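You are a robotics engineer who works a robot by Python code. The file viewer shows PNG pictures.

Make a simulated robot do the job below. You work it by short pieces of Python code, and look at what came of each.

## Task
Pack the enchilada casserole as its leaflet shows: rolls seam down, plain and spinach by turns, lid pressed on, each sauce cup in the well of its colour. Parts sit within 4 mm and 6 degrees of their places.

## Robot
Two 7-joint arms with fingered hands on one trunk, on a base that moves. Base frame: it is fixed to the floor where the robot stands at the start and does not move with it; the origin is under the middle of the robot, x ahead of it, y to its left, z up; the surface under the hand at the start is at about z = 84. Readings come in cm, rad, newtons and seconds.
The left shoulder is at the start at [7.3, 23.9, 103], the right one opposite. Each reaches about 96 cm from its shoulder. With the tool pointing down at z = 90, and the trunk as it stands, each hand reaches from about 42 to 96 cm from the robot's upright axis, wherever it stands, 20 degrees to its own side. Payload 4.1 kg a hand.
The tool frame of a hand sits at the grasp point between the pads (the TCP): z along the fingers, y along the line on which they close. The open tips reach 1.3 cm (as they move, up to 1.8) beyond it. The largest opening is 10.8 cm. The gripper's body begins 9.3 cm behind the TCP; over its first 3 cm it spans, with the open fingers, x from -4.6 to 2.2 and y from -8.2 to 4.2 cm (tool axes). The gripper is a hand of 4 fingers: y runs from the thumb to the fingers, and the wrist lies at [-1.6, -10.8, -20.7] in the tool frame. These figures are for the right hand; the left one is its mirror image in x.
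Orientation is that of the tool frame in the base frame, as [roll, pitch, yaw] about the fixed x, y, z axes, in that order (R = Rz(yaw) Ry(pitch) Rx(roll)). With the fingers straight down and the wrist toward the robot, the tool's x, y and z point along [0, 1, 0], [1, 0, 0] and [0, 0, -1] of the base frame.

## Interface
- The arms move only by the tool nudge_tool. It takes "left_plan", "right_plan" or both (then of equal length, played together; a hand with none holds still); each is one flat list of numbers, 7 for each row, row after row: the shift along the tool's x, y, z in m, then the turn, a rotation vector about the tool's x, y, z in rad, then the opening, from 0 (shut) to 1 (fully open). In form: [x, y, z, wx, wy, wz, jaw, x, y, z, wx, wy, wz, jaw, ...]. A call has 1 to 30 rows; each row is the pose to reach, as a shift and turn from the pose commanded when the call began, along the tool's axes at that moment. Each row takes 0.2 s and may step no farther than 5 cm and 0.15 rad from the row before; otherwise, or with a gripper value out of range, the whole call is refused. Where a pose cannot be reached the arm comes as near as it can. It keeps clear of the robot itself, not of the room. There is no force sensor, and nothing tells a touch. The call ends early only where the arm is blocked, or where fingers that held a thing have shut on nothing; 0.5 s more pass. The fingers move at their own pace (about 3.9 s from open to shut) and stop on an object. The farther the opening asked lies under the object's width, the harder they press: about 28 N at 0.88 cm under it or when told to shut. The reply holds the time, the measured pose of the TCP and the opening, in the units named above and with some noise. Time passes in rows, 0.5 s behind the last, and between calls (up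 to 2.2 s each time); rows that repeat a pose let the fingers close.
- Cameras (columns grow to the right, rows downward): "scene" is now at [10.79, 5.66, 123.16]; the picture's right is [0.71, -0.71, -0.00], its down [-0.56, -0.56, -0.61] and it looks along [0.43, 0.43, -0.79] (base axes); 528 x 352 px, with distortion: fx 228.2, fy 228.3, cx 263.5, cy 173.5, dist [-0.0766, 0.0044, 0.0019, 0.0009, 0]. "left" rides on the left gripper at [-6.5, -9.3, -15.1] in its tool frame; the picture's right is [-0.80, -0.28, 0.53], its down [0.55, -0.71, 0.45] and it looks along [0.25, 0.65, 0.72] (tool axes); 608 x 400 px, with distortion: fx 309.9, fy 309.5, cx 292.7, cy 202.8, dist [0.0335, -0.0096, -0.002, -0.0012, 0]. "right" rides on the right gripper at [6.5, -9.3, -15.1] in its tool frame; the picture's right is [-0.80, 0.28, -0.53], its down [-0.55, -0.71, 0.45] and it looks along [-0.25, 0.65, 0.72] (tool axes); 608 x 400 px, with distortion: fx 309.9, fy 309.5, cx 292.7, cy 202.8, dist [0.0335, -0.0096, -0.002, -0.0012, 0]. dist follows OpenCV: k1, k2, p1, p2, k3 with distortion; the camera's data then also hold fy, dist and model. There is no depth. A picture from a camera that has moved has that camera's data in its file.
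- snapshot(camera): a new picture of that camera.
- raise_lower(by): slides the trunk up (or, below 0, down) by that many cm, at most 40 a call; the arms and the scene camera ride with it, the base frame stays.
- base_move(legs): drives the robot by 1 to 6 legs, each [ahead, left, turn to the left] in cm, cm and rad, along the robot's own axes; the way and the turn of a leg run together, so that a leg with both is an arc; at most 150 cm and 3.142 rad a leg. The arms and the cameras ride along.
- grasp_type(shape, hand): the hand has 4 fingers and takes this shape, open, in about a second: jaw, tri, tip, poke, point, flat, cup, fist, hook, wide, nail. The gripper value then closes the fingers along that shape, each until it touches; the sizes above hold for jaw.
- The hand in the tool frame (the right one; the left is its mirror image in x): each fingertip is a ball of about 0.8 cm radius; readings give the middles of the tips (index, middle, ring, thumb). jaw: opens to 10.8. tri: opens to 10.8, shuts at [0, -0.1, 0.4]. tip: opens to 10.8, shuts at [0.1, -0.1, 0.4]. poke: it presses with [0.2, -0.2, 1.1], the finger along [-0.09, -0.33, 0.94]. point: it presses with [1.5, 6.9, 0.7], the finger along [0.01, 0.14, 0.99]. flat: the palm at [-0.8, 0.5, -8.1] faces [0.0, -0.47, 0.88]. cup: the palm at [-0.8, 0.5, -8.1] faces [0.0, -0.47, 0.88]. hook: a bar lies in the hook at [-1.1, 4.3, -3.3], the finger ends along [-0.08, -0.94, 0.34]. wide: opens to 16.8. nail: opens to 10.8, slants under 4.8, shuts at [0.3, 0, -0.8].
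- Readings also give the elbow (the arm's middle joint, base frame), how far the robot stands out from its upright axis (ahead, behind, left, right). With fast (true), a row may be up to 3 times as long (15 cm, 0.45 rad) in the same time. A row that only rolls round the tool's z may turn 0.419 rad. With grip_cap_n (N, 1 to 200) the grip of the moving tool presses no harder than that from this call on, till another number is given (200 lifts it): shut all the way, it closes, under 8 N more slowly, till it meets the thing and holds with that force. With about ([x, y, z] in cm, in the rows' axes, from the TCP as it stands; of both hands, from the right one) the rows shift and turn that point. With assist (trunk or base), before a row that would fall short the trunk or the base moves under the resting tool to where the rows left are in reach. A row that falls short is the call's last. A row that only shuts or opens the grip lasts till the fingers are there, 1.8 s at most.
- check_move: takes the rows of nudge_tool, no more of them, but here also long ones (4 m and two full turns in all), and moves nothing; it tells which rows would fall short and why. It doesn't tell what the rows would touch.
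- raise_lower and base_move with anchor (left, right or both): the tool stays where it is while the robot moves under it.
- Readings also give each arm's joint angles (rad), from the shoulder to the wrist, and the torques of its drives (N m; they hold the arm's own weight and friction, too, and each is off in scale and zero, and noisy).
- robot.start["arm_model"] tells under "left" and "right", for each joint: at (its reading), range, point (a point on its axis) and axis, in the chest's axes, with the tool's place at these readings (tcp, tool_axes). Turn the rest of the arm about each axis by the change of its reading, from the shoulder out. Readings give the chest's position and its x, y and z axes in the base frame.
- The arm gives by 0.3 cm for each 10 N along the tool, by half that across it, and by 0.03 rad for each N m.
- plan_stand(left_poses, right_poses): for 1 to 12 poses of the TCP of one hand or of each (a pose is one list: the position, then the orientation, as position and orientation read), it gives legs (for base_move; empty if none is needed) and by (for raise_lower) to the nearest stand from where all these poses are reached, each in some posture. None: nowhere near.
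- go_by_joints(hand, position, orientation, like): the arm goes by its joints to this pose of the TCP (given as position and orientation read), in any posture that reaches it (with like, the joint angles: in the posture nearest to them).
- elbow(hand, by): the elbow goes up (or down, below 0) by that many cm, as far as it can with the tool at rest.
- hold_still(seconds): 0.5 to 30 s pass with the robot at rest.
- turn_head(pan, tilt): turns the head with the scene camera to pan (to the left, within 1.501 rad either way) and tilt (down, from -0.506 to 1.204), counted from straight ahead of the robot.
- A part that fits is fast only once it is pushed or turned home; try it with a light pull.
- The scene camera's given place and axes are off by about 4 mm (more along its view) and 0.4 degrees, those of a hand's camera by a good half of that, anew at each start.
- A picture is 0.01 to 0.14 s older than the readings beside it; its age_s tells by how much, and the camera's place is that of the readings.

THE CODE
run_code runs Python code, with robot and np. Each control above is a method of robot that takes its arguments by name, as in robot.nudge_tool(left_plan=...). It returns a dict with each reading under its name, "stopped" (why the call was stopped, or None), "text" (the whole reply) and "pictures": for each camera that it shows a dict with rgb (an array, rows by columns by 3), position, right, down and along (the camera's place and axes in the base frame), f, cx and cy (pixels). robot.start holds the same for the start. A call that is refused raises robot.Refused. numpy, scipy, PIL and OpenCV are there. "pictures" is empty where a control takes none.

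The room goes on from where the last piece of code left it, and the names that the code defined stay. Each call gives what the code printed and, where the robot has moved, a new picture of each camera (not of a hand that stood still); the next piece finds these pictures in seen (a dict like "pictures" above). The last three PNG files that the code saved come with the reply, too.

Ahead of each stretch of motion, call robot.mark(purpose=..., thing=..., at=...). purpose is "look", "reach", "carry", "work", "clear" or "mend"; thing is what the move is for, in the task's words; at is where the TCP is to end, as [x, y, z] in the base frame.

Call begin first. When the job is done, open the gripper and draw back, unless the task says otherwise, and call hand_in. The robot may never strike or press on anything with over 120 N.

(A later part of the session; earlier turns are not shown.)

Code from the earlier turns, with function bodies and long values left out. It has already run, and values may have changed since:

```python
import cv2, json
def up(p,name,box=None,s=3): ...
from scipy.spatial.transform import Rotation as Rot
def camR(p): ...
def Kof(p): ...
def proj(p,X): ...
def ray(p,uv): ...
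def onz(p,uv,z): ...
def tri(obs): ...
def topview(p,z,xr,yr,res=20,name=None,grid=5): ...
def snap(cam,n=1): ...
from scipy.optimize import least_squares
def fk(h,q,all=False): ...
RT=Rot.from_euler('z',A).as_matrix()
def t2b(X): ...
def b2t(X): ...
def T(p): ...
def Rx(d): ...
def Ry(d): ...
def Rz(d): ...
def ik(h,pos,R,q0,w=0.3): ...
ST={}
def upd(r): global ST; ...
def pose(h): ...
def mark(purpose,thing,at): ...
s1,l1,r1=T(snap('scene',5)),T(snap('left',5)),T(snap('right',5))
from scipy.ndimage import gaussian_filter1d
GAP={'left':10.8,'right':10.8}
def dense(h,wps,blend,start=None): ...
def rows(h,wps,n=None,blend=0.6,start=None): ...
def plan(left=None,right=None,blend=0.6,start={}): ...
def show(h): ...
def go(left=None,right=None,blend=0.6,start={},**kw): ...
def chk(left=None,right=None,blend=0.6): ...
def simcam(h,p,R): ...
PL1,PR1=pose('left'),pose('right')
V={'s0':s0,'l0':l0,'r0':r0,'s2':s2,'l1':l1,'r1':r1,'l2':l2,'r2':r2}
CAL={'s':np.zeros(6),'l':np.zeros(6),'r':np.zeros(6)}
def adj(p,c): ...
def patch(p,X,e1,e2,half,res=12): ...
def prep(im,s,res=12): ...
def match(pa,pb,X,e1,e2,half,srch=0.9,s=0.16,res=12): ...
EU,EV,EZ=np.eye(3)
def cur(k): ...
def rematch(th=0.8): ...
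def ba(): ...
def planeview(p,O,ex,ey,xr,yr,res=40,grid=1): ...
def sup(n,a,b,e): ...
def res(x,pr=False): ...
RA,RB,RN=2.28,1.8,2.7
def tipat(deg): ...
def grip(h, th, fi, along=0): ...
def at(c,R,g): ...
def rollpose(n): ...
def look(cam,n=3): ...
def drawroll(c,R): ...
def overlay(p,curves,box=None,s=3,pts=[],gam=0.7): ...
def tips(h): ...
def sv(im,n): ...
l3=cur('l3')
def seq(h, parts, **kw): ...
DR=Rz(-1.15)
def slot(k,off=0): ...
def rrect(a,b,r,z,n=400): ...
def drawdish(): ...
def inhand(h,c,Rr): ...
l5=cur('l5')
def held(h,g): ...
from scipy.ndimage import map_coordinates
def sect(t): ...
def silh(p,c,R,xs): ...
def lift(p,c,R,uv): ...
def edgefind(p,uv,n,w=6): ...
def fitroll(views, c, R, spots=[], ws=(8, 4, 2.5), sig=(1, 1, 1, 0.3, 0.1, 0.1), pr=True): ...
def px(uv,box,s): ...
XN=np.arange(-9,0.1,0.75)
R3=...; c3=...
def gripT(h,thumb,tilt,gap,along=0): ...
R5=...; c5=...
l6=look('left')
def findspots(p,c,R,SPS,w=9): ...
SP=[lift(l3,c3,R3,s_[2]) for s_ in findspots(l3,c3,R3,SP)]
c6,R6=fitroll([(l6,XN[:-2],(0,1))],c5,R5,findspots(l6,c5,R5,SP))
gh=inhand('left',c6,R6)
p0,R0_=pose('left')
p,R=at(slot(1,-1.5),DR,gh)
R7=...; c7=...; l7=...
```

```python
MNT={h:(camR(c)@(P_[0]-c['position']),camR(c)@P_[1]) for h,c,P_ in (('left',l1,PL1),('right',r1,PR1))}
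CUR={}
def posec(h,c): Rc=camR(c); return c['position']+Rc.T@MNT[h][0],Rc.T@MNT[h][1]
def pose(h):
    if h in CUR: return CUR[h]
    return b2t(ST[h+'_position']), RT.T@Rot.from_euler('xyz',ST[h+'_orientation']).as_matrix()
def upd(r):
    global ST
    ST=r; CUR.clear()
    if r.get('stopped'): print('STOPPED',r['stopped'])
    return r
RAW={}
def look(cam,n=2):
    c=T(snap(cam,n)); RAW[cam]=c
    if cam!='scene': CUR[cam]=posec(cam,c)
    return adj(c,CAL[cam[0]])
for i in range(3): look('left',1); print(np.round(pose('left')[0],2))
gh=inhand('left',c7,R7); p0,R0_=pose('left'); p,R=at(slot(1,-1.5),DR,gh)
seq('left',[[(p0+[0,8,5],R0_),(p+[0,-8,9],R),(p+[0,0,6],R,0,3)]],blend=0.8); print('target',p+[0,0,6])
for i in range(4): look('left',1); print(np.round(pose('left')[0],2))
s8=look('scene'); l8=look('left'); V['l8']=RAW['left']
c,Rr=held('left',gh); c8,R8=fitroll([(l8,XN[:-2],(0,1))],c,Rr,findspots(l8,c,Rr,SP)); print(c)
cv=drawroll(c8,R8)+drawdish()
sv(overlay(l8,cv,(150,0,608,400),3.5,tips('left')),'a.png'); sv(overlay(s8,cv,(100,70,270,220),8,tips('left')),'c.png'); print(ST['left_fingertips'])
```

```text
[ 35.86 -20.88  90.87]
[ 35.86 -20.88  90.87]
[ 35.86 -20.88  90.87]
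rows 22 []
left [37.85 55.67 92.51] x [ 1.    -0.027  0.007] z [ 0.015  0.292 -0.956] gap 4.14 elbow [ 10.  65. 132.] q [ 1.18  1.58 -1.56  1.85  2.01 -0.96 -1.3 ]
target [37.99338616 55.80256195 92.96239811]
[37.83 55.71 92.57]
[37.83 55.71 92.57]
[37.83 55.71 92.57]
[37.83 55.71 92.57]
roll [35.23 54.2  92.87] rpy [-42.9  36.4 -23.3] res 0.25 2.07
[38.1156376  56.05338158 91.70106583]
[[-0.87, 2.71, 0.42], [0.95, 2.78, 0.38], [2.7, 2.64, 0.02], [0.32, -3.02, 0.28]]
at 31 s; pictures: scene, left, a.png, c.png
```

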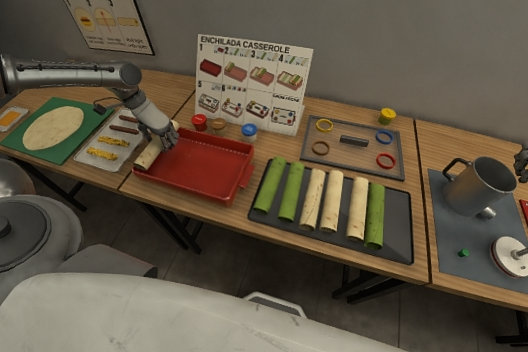

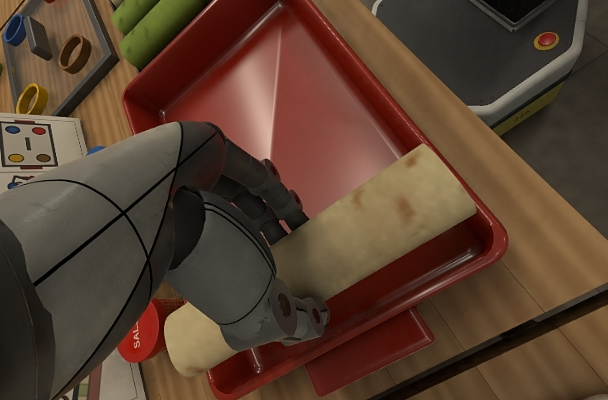

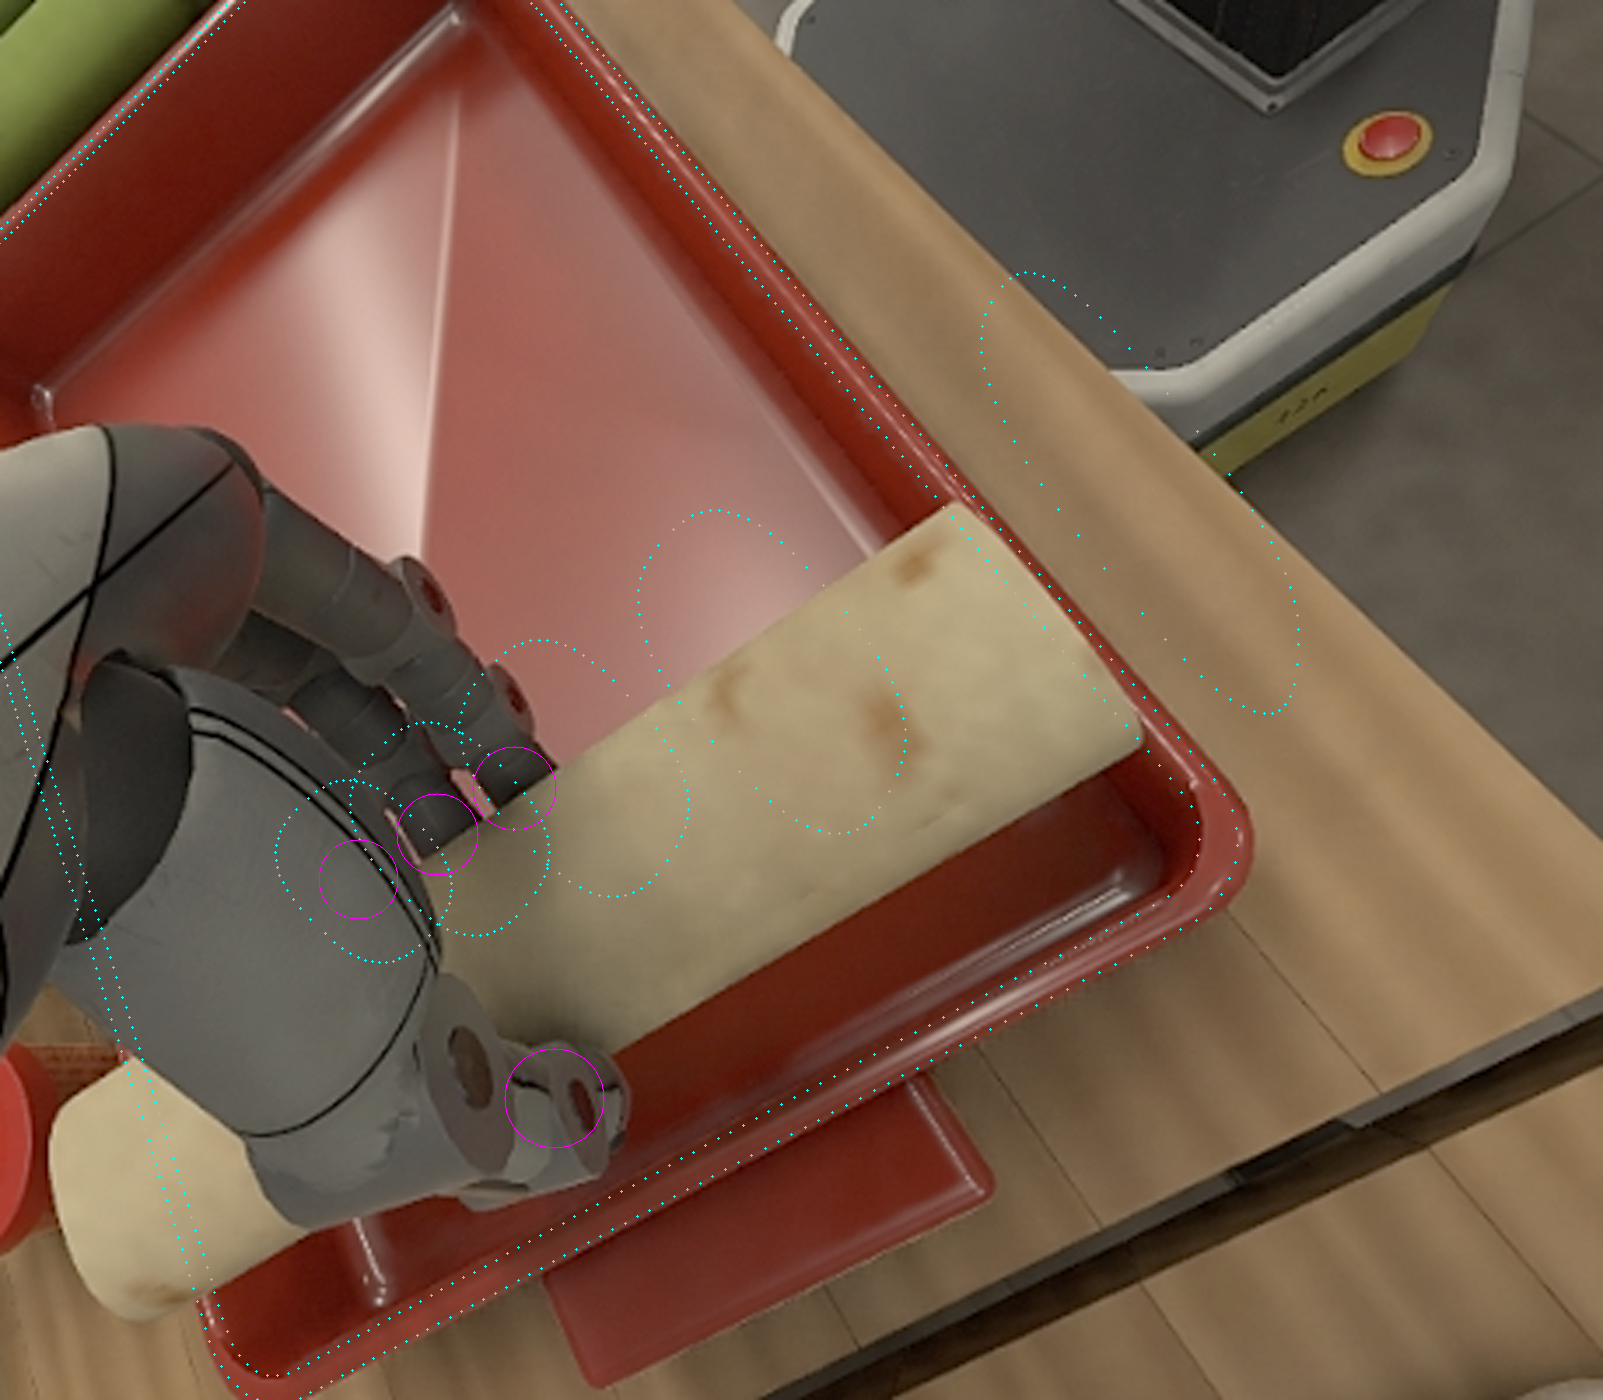

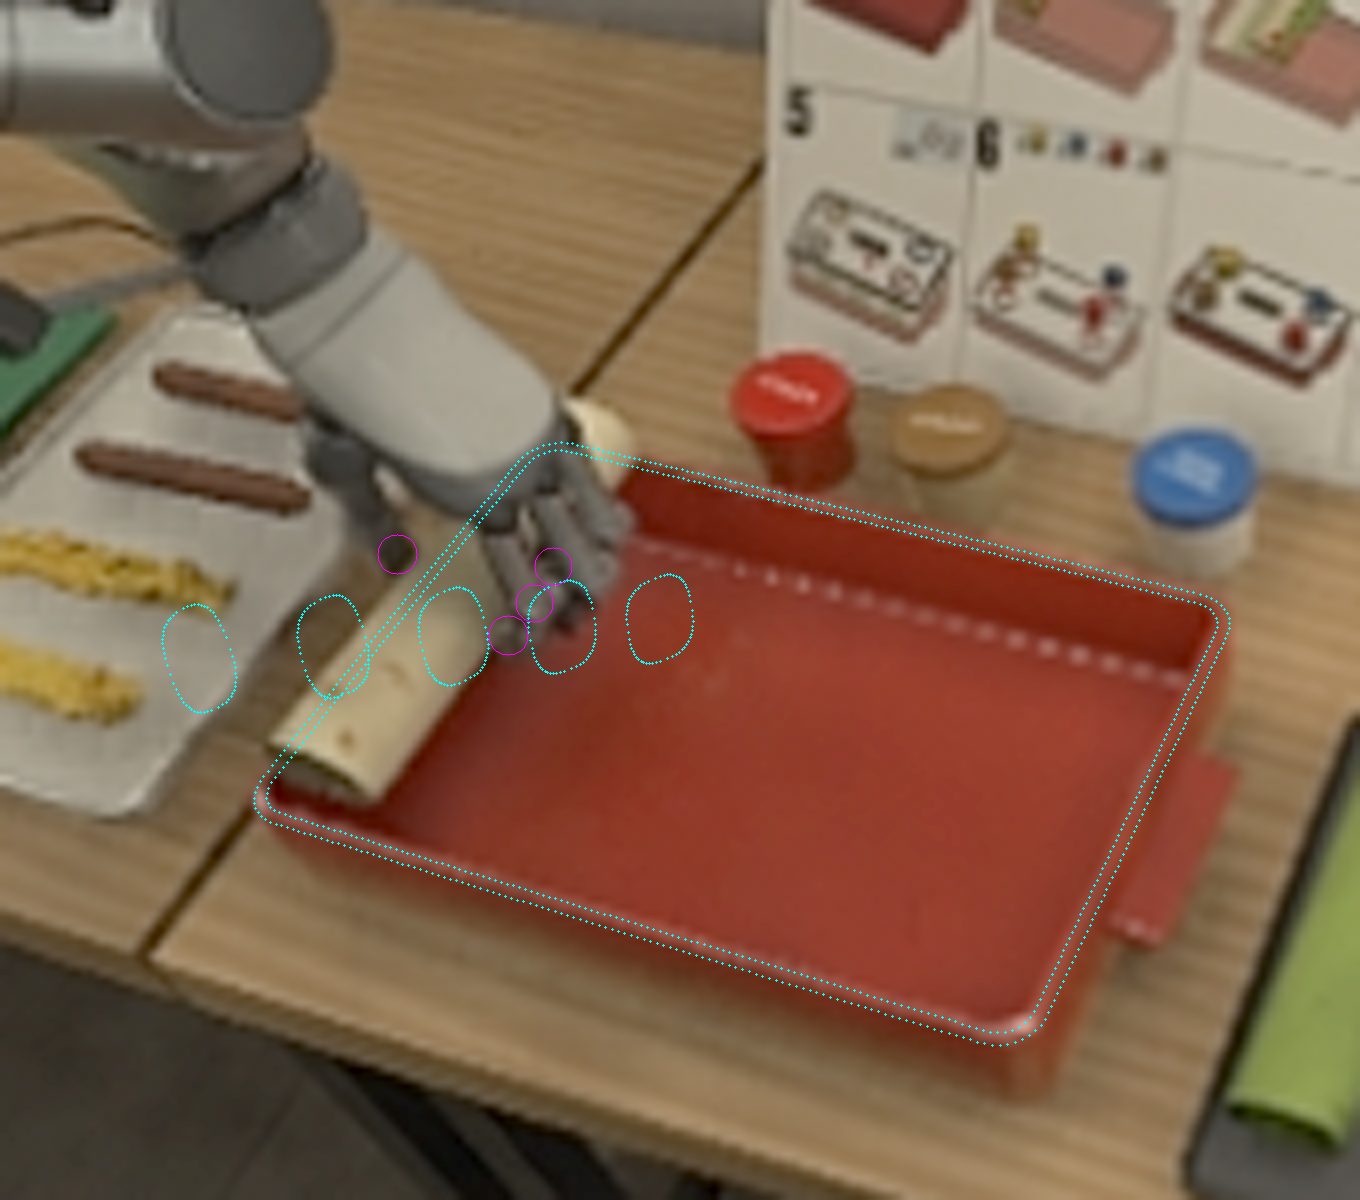

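```python
def findspots(p,c,R,SPS,w=9):
    im=p['rgb'].astype(np.float32); out=[]
    m=np.zeros(im.shape[:2],np.uint8); uv=proj(p,np.vstack(drawroll(c,R))); uv=uv[uv[:,0]>-5000]
    cv2.fillConvexPoly(m,cv2.convexHull(np.round(uv).astype(np.int32)),1); m=cv2.erode(m,np.ones((9,9),np.uint8))
    raw=np.log(im[...,0]+5)-np.log(im[...,1]+5); m=m*cv2.erode((raw<0.5).astype(np.uint8),np.ones((3,3),np.uint8)); raw=np.where(m>0,raw,np.median(raw[m>0]))
    rg=cv2.GaussianBlur(raw,(0,0),2.2)
    for X in SPS:
        uv=proj(p,R@X+c)[0]; i,j=int(round(uv[1])),int(round(uv[0])); W=rg[i-w:i+w+1,j-w:j+w+1]; a,b=np.unravel_index(W.argmax(),W.shape); i+=a-w; j+=b-w
        W=rg[i-7:i+8,j-7:j+8]; W=np.clip(W-(W.max()+np.percentile(W,20))/2,0,None); g=np.arange(-7,8)
        out.append((p,X,np.array([j+(W.sum(0)@g)/W.sum(),i+(W.sum(1)@g)/W.sum()])))
    return out
HM={'l':np.zeros((400,608),np.uint8),'r':np.zeros((400,608),np.uint8)}
poly=np.array([(0,180),(175,112),(228,116),(285,155),(318,215),(300,265),(345,305),(352,400),(0,400)])
cv2.fillPoly(HM['l'],[poly],1); cv2.fillPoly(HM['r'],[np.c_[np.where(poly[:,0]==0,608,585-poly[:,0]),poly[:,1]]],1)
def free(k,uv,shape):
    ok=(uv[:,0]>4)&(uv[:,1]>4)&(uv[:,0]<shape[1]-5)&(uv[:,1]<shape[0]-5)
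    if k in HM: ok[ok]=HM[k][uv[ok,1].astype(int),uv[ok,0].astype(int)]==0
    return ok
DP=np.array([38.03,43.55,-1.15,10.95,16.95,88.9])
def rimpts(C,dp):
    R=Rz(dp[2]); c=np.array([dp[0],dp[1],dp[5]]); Xs=[];Ts=[];ok=[]
    for ax,sg in ((0,1),(0,-1),(1,1),(1,-1)):
        n=R[:,ax]*sg; t=R[:,1-ax]; s=np.arange(-14.5,14.6,.5) if ax==0 else np.arange(-8.5,8.6,.5)
        X=c+n*dp[3+ax]+s[:,None]*t; d=X[0]-C; m=np.cross(d,t); m/=np.linalg.norm(m); m*=np.sign(m@n)
        Xs.append(X+0.25*m); Ts.append(np.tile(t,(len(s),1))); ok.append(np.full(len(s),d@n>0.3)&((abs(s)>5.5)|(ax==0)|(d@n>-1.2*d[2])))
    return np.vstack(Xs),np.vstack(Ts),np.concatenate(ok)
def rimobs(p,k,dp,w=4):
    X,t,ok=rimpts(p['position'],dp); uv=proj(p,X); tt=proj(p,X+.1*t)-uv; tt/=np.linalg.norm(tt,axis=1)[:,None]+1e-9; n=np.c_[-tt[:,1],tt[:,0]]
    ok&=free(k,uv,p['rgb'].shape); e,g=edgefind(p,uv,n,w)
    im=p['rgb'].astype(float); ch=im[...,1]; rg=np.log(im[...,0]+5)-np.log(im[...,1]+5)
    o=proj(p,X+0.1*np.sign(((X-np.array([dp[0],dp[1],0]))*np.cross(t,EZ)).sum(1))[:,None]*np.cross(t,EZ))-uv; n*=np.sign((o*n).sum(1))[:,None]
    s=np.arange(-w,w+.01,.1); pts=uv[:,None]+s[None,:,None]*n[:,None]
    I=map_coordinates(im[...,0]-1.45*im[...,1],[pts[...,1],pts[...,0]],order=1,mode='nearest'); g=-gaussian_filter1d(I,7,axis=1,order=1); j=g.argmax(1); e=uv+s[j][:,None]*n
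    ok&=(g.max(1)*10>4)&(j>3)&(j<len(s)-4)
    return ok,e,n
def shift(p,x):
    q=dict(p); q['position']=p['position']+x[:3]; M=Rot.from_rotvec(x[3:]).as_matrix()
    for k in ['right','down','along']: q[k]=M@p[k]
    return q
def fitdish(views,dp,sd=(1,1,3,.3,.3,.5)):
    dp0=dp.copy(); x=np.r_[dp,np.zeros(6*len(views))]; sg=np.r_[[.1]*3,[.0015]*3]
    for w in (6,3):
        ob=[rimobs(shift(p,x[6+6*i:12+6*i]),k,x[:6],w) for i,(p,k) in enumerate(views)]
        def f(x):
            o=[(x[:6]-dp0)/np.array(sd)]
            for i,(p,k) in enumerate(views):
                q=shift(p,x[6+6*i:12+6*i]); ok,e,n=ob[i]; r_=((proj(q,rimpts(q['position'],x[:6])[0][ok])-e[ok])*n[ok]).sum(1)/0.5
                o+=[x[6+6*i:12+6*i]/sg,0.4*np.sign(r_)*np.sqrt(np.log1p(r_**2))]
            return np.concatenate(o)
        x=least_squares(f,x,x_scale='jac').x
    print('dish',np.round(x[:6],2),[int(o[0].sum()) for o in ob]); print(np.round(x[6:].reshape(-1,6)[:,:3],2).tolist())
    return x[:6],x[6:].reshape(-1,6)
DV=[(cur('l1'),'l'),(cur('l2'),'l'),(cur('r2'),'r'),(cur('s2'),'s'),(cur('s0'),'s'),(l8,'l')]
DP,xs=fitdish(DV,DP)
DC=np.array([DP[0],DP[1],84.3]); DR=Rz(DP[2]); ZR=DP[5]+.25
def rel(p,c,R): Rc=camR(p); return Rc@(c-p['position']),Rc@R
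def unrel(p,g): Rc=camR(p); return p['position']+Rc.T@g[0],Rc.T@g[1]
l8c=shift(l8,xs[-1]); c,Rr=unrel(l8c,rel(l7,c7,R7)); print(c)
c8,R8=fitroll([(l8c,XN[:-2],(0,1))],c,Rr,findspots(l8c,c,Rr,SP))
cv=drawroll(c8,R8)+drawdish()
sv(overlay(l8c,cv,(150,0,608,400),3.5),'a.png'); sv(overlay(s8,cv,(100,70,270,220),8),'c.png')
```

```text
dish [38.31 43.52 -1.1  10.47 16.91 89.26] [74, 16, 152, 71, 72, 34]
[[-0.09, -0.03, -0.04], [-0.05, 0.02, -0.02], [0.09, -0.01, 0.05], [0.02, 0.01, 0.03], [0.02, -0.01, 0.01], [0.02, 0.01, -0.04]]
[38.13650583 56.06608852 91.66258721]
roll [38.15 56.06 91.7 ] rpy [ 1.3  0.1 -1. ] res 0.1 1.38
at 31 s; pictures: a.png, c.png
```

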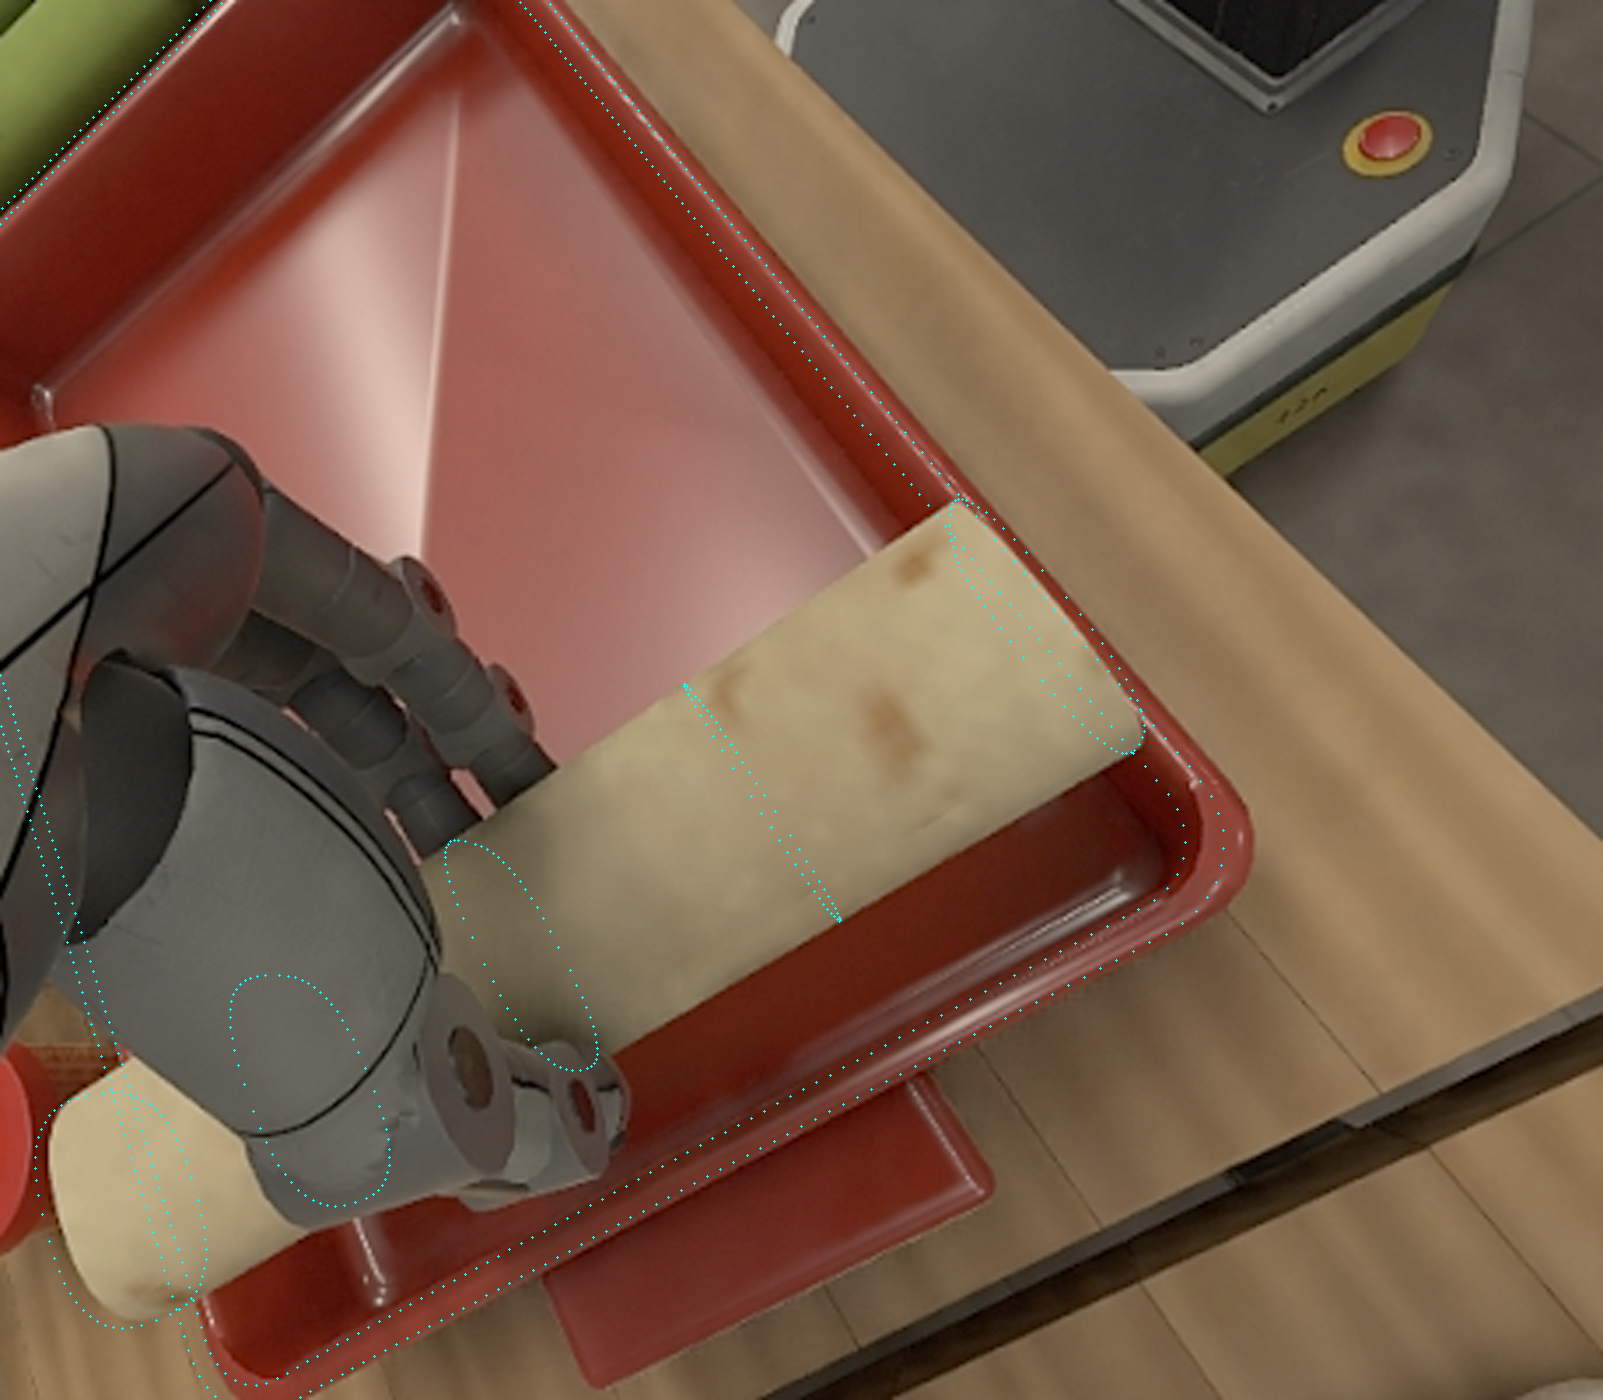

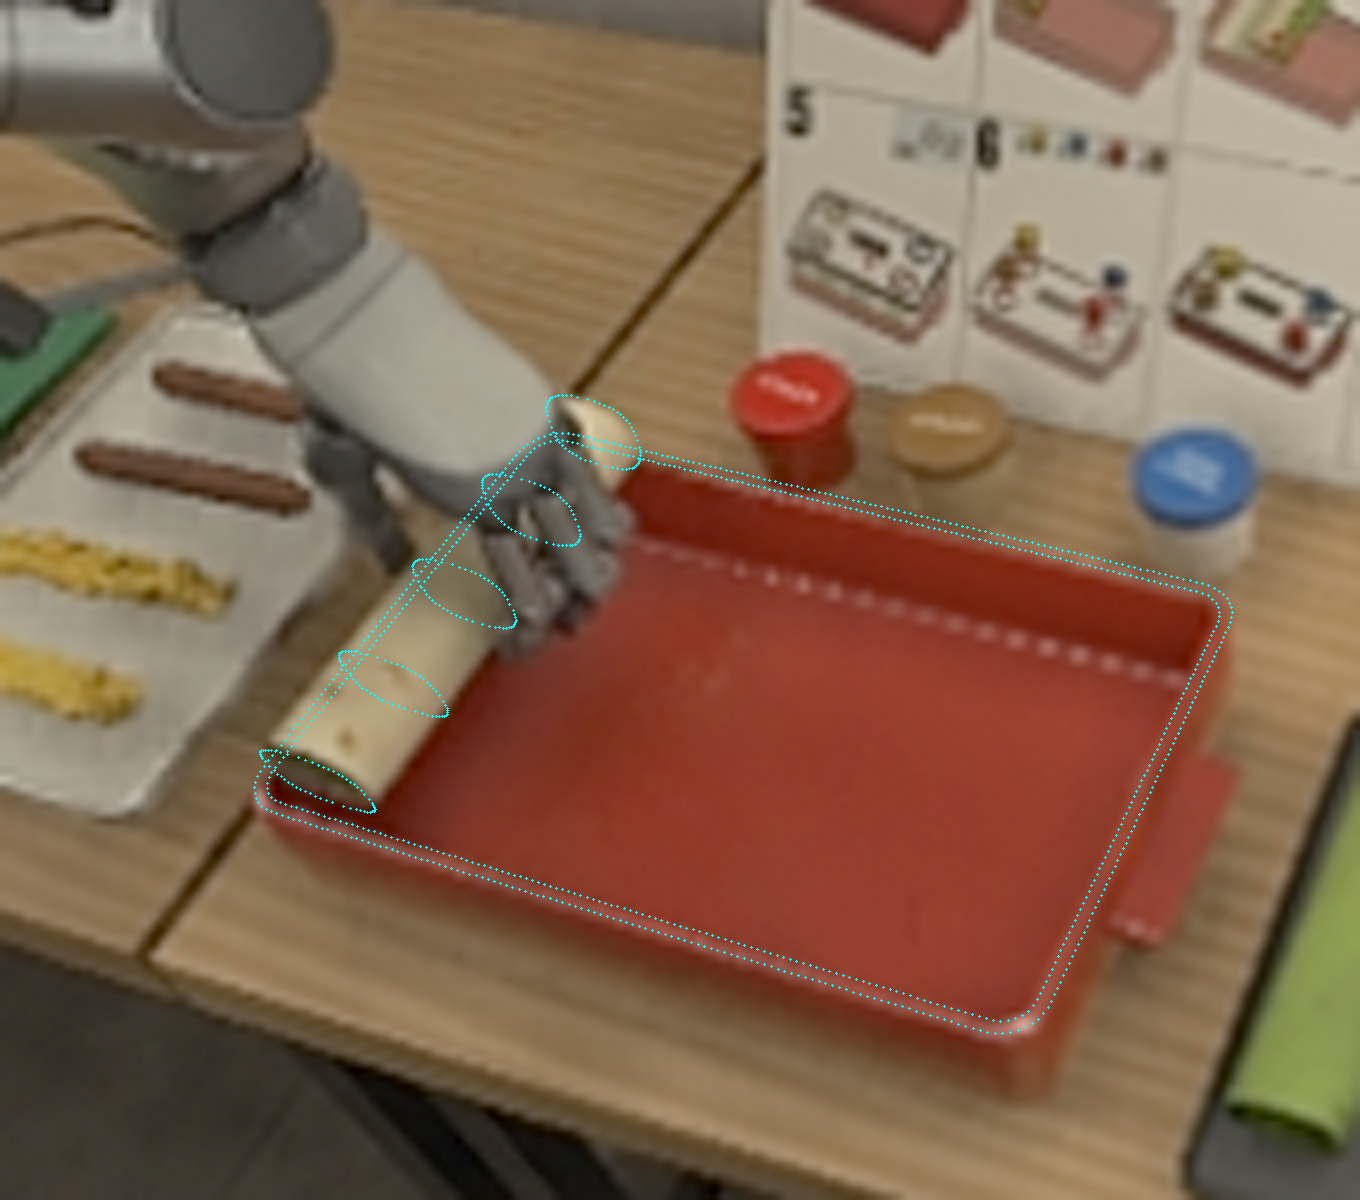

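```python
def rimobs(p,k,dp,w=4):
    X,t,ok=rimpts(p['position'],dp); uv=proj(p,X); tt=proj(p,X+.1*t)-uv; tt/=np.linalg.norm(tt,axis=1)[:,None]+1e-9; n=np.c_[-tt[:,1],tt[:,0]]
    ok&=free(k,uv,p['rgb'].shape); im=p['rgb'].astype(float)
    if 'mask' in p: ok[ok]=p['mask'][uv[ok,1].astype(int),uv[ok,0].astype(int)]==0
    o=proj(p,X+0.1*np.sign(((X-np.array([dp[0],dp[1],0]))*np.cross(t,EZ)).sum(1))[:,None]*np.cross(t,EZ))-uv; n*=np.sign((o*n).sum(1))[:,None]
    s=np.arange(-w,w+.01,.1); pts=uv[:,None]+s[None,:,None]*n[:,None]
    I=map_coordinates(im[...,1]-0.8*im[...,2],[pts[...,1],pts[...,0]],order=1,mode='nearest'); g=gaussian_filter1d(I,7,axis=1,order=1); j=g.argmax(1); e=uv+s[j][:,None]*n
    ok&=(g.max(1)*10>4)&(j>3)&(j<len(s)-4)
    return ok,e,n
def maskroll(p,c,R):
    m=np.zeros(p['rgb'].shape[:2],np.uint8); uv=proj(p,np.vstack(drawroll(c,R))); uv=uv[uv[:,0]>-5000]
    cv2.fillConvexPoly(m,cv2.convexHull(np.round(uv).astype(np.int32)),1); p['mask']=cv2.dilate(m,np.ones((9,9),np.uint8))
maskroll(l8,c8,R8)
DP,xs=fitdish(DV,np.array([38.03,43.55,-1.15,10.95,16.95,88.9]))
DC=np.array([DP[0],DP[1],84.3]); DR=Rz(DP[2]); ZR=DP[5]+.25
def drawdish(): return [rrect(DP[3]+.25,DP[4]+.25,1.8,DP[5]-DC[2])@DR.T+DC,rrect(DP[3]-.25,DP[4]-.25,1.3,DP[5]+.1-DC[2])@DR.T+DC]
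l8c=shift(l8,xs[-1]); c,Rr=unrel(l8c,rel(l7,c7,R7)); print(c)
c8,R8=fitroll([(l8c,XN[:-2],(0,1))],c,Rr,findspots(l8c,c,Rr,SP))
cv=drawroll(c8,R8)+drawdish()
sv(overlay(l8c,cv,(150,0,608,400),3.5),'a.png'); sv(overlay(s8,cv,(100,70,270,220),8),'c.png')
```

```text
dish [37.99 43.53 -0.97 10.78 16.88 89.32] [56, 16, 146, 65, 58, 61]
[[-0.06, -0.02, -0.03], [-0.04, 0.03, -0.02], [-0.1, -0.01, 0.07], [0.01, 0.02, 0.03], [0.03, -0.0, 0.03], [0.16, -0.02, -0.1]]
[38.28427439 56.04377141 91.60427932]
roll [38.3  56.04 91.64] rpy [ 1.3  0.1 -1. ] res 0.1 1.38
at 31 s; pictures: a.png, c.png
```

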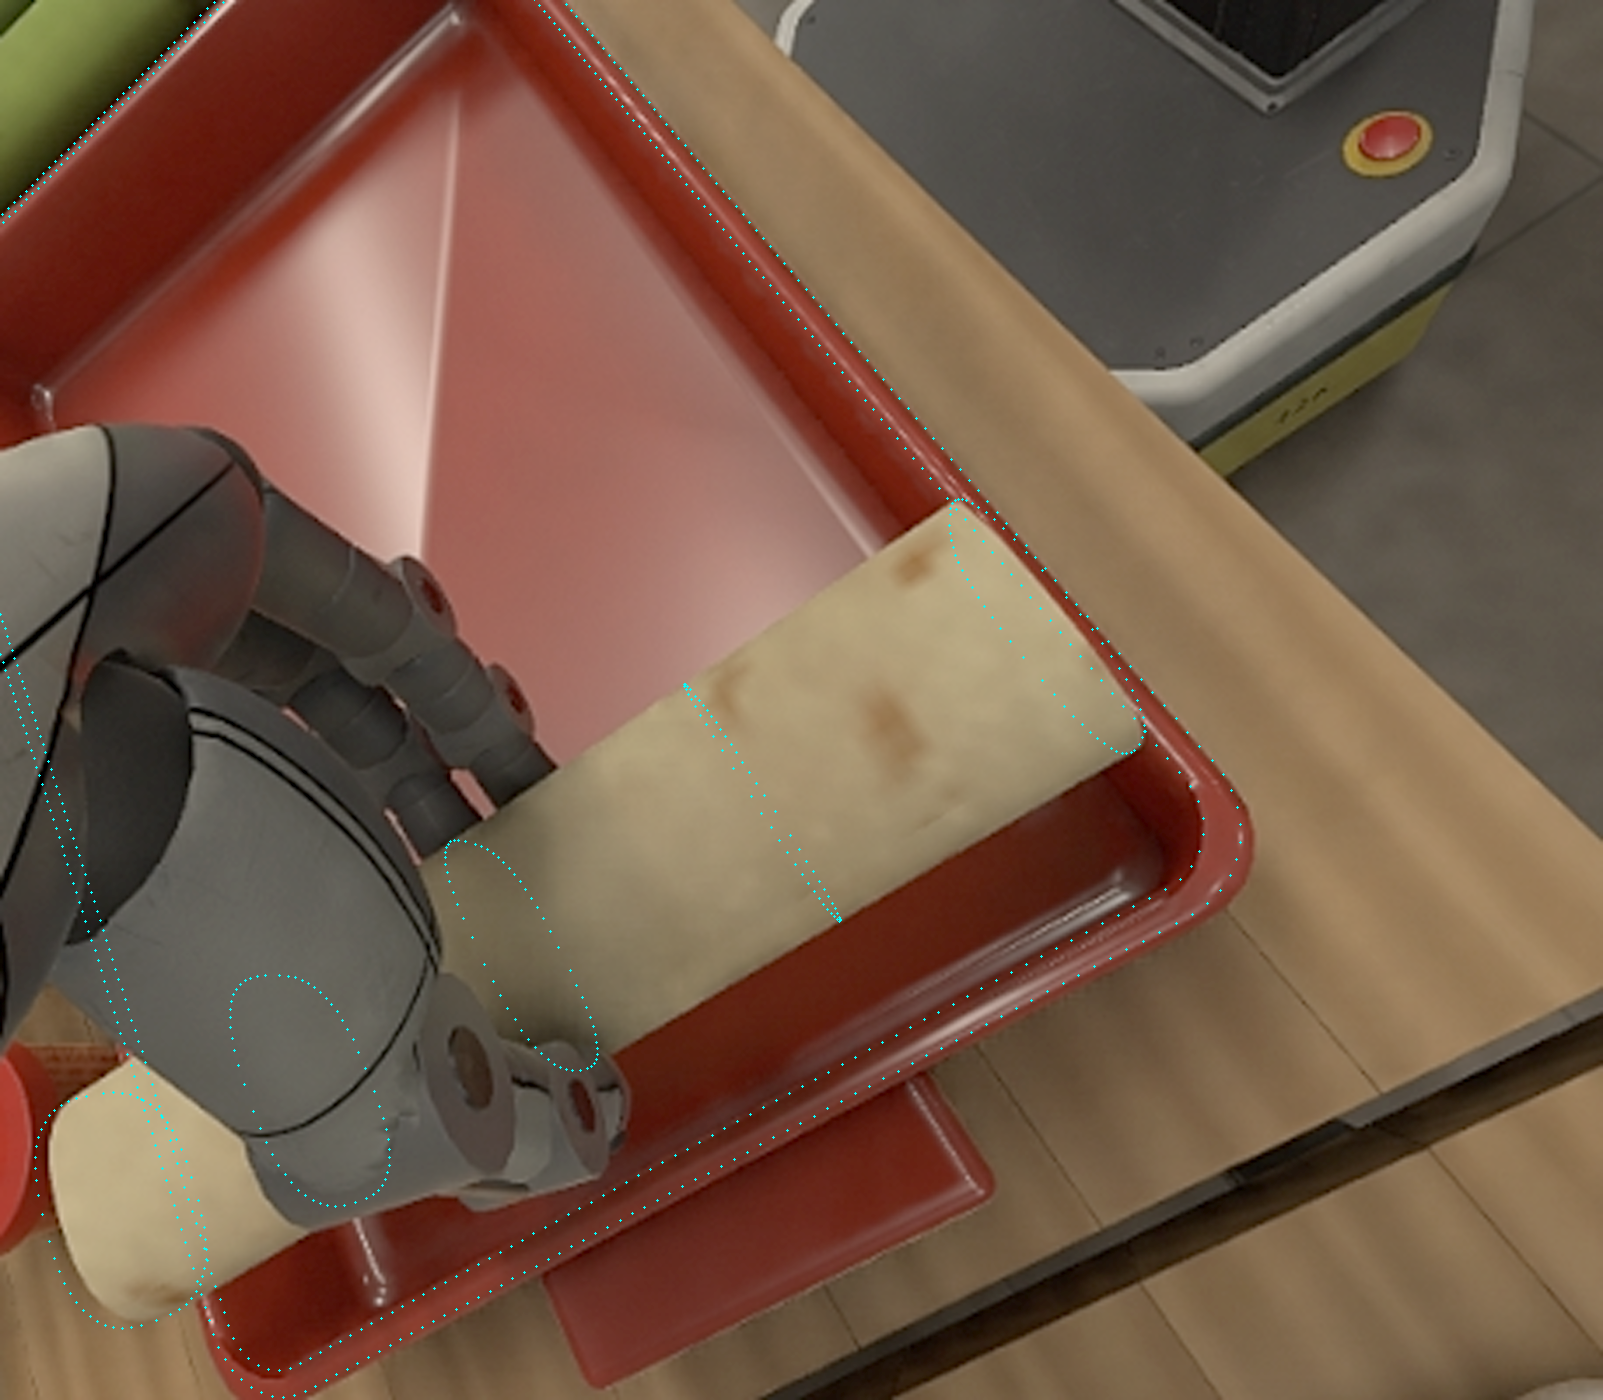

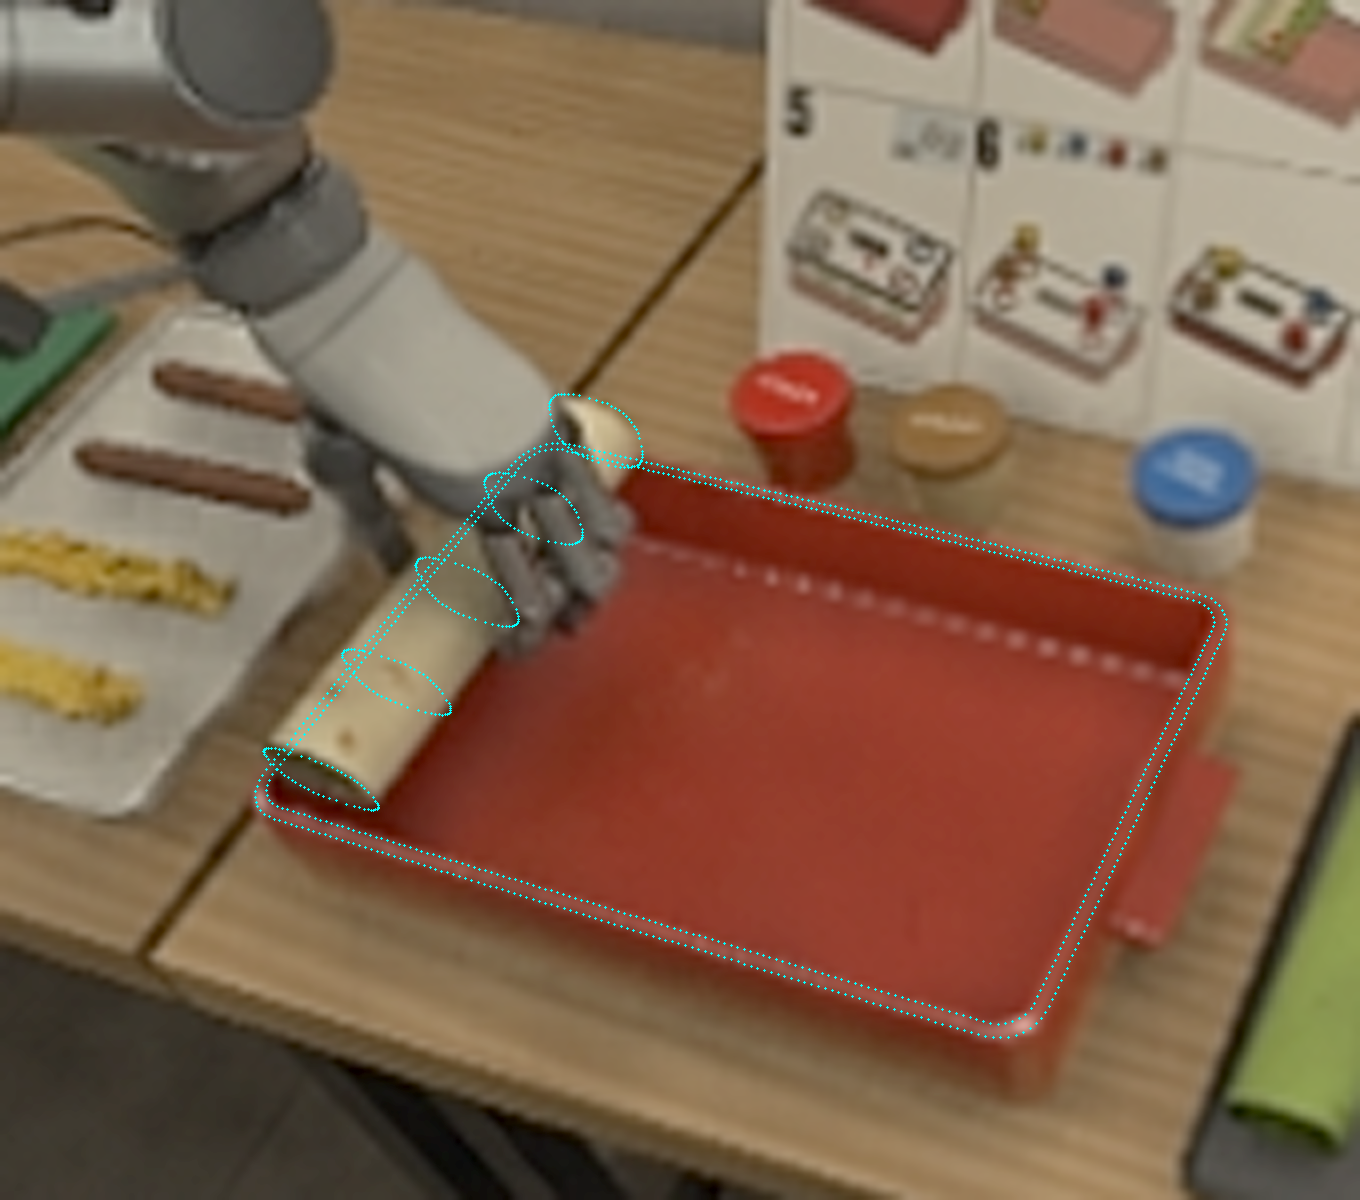

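```python
def rimres(p,side,uv,dp,rr=0.27):
    ax,sg={'far':(0,1),'near':(0,-1),'left':(1,1),'right':(1,-1)}[side]
    R=Rz(dp[2]); n=R[:,ax]*sg; t=R[:,1-ax]; X=np.array([dp[0],dp[1],dp[5]])+n*dp[3+ax]
    d=ray(p,uv)[0]; m=np.cross(d,t); m/=np.linalg.norm(m); m*=np.sign(m@n)
    dist=(dp[5]-p['position'][2])/d[2]
    return ((p['position']-X)@m-rr)/dist*p['f']
def fitdishM(obs,dp,sd=(1,1,3,.3,.3,.5),sp=0.09):
    dp0=dp.copy(); sg=np.r_[[sp]*3,[.0015]*3]
    def f(x):
        o=list((x[:6]-dp0)/np.array(sd))
        for i,(p,pts) in enumerate(obs):
            q=shift(p,x[6+6*i:12+6*i]); o+=list(x[6+6*i:12+6*i]/sg)+[rimres(q,s_,uv,x[:6])/0.5 for s_,uv in pts]
        return o
    s=least_squares(f,np.r_[dp,np.zeros(6*len(obs))],x_scale='jac'); x=s.x
    print('dish',np.round(x[:6],2),'max',round(abs(s.fun).max(),2),np.round(x[6:].reshape(-1,6)[:,:3],2).tolist()); return x[:6],x[6:].reshape(-1,6)
def pp(p,L,z=89.2): return (p,[(s_,proj(p,(u,v,z))[0]) for s_,u,v in L])
DO=[pp(cur('l1'),[('far',49.55,58.5),('far',48.92,29),('left',47,60.55),('left',29,60.93),('right',46.5,26.15)]),
    pp(cur('l2'),[('far',48.85,29),('near',26.52,28.5),('right',46.5,26.16),('right',29,26.5)]),
    pp(cur('r2'),[('far',48.97,31),('near',26.65,32)]),pp(cur('s2'),[('far',49.05,31)])]
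o8=(l8,[(s_,px(uv,(150,0),3.5)) for s_,uv in [('near',(564,0)),('near',(962,485)),('near',(1215,770)),('far',(197,1300)),('far',(120,1055)),('left',(1150,955)),('left',(330,1388)),('left',(545,1272)),('left',(920,1078)),('right',(222,0)),('right',(0,222))]])
DP,xs=fitdishM(DO+[o8],np.array([38.03,43.55,-1.15,10.93,16.93,88.95]))
DC=np.array([DP[0],DP[1],84.3]); DR=Rz(DP[2]); ZR=DP[5]+.27
l8c=shift(l8,xs[-1]); c,Rr=unrel(l8c,rel(l7,c7,R7))
c8,R8=fitroll([(l8c,XN[:-2],(0,1))],c,Rr,findspots(l8c,c,Rr,SP))
sv(np.hstack([planeview(l8c,c8+[0,0,1.5],-R8[:,1],R8[:,0],(-5,5),(-12,12),40),planeview(l3,c3+[0,0,1.5],-R3[:,1],R3[:,0],(-5,5),(-12,12),40),planeview(l8c,(DC[0],DC[1],DP[5]),-DR[:,1],DR[:,0],(-19,-4),(-12,12),40)]),'a.png')
```

```text
dish [38.01 43.58 -1.2  10.92 16.98 89.09] max 1.78 [[-0.03, 0.04, 0.02], [0.01, 0.01, 0.01], [-0.01, 0.0, -0.0], [-0.01, 0.0, -0.01], [0.04, -0.05, -0.02]]
roll [38.17 56.   91.72] rpy [ 1.3  0.1 -1. ] res 0.1 1.38
at 31 s; pictures: a.png
```

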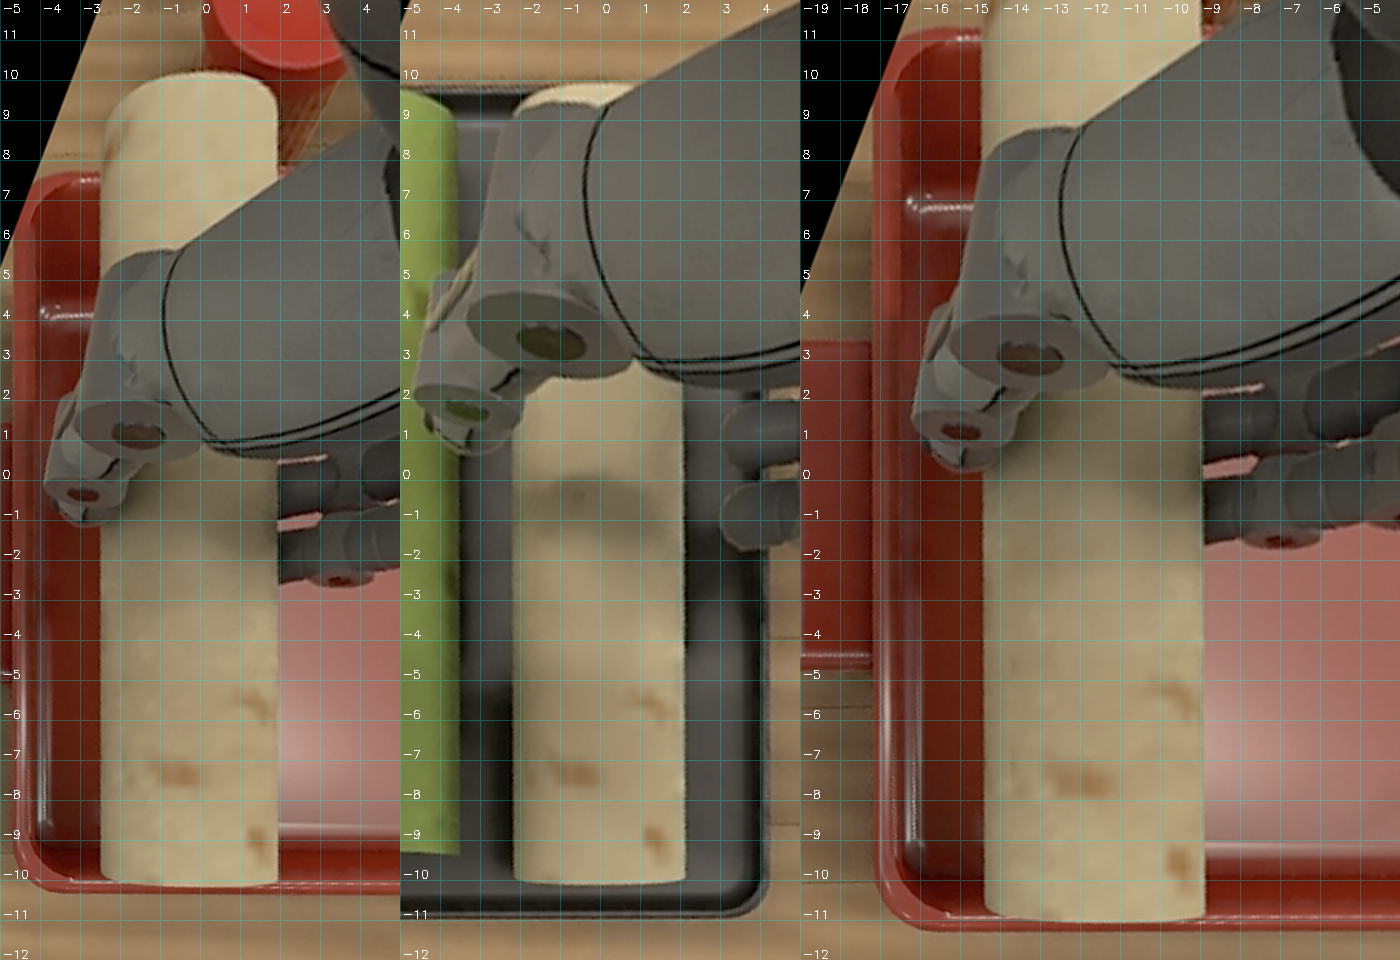

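```python
SP=[X+[0.08,0,0] for X in SP]; c8=c8-0.08*R8[:,0]
def drawroll(c,R):
    y,z=sect(np.linspace(0,2*np.pi,60))
    return [np.c_[s*(9.85+0.2*z/RB),y,z]@R.T+c for s in (-1,-0.5,0,0.5,1)]
DC[2]=84.4
def indish(c,R):
    x=DR.T@(c-DC); print('in dish',np.round(x,2),'rpy',np.round(Rot.from_matrix(DR.T@R).as_euler('xyz',degrees=True),1)); return x
gh=inhand('left',c8,R8); gc=rel(l8c,c8,R8)
p,R=at(slot(1,-1.8),DR,gh)
seq('left',[[(p+[0,0,4.8],R,0,1.2),(p,R,0,1.2)]]); print(p,ST['left_fingertips'])
l9=look('left'); s9=look('scene'); c,Rr=unrel(l9,gc); indish(c,Rr)
c9,R9=fitroll([(l9,XN[:-2],(0,1))],c,Rr,findspots(l9,c,Rr,SP)); indish(c9,R9)
cv=drawroll(c9,R9)+drawdish()
sv(overlay(l9,cv,(150,0,608,400),3.5,tips('left')),'a.png'); sv(overlay(s9,cv,(100,70,270,220),8),'c.png')
```

```text
rows 6 []
left [38.11 55.64 86.96] x [ 1.    -0.028  0.012] z [ 0.019  0.273 -0.962] gap 4.16 elbow [ 11.  65. 130.] q [ 1.11  1.5  -1.6   1.78  2.02 -0.86 -1.37]
[38.01033622 55.60295427 87.05637213] [[-0.87, 2.71, 0.42], [0.96, 2.84, 0.36], [2.7, 2.64, 0.02], [0.32, -3.02, 0.28]]
in dish [-0.03 12.4   1.81] rpy [ 0.1 -0.2  0.1]
roll [38.23 55.97 86.19] rpy [-0.6  0.1 -1.1] res 0.03 0.74
in dish [-0.04 12.39  1.79] rpy [-0.6  0.1  0.1]
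at 33 s; pictures: scene, left, a.png, c.png
```

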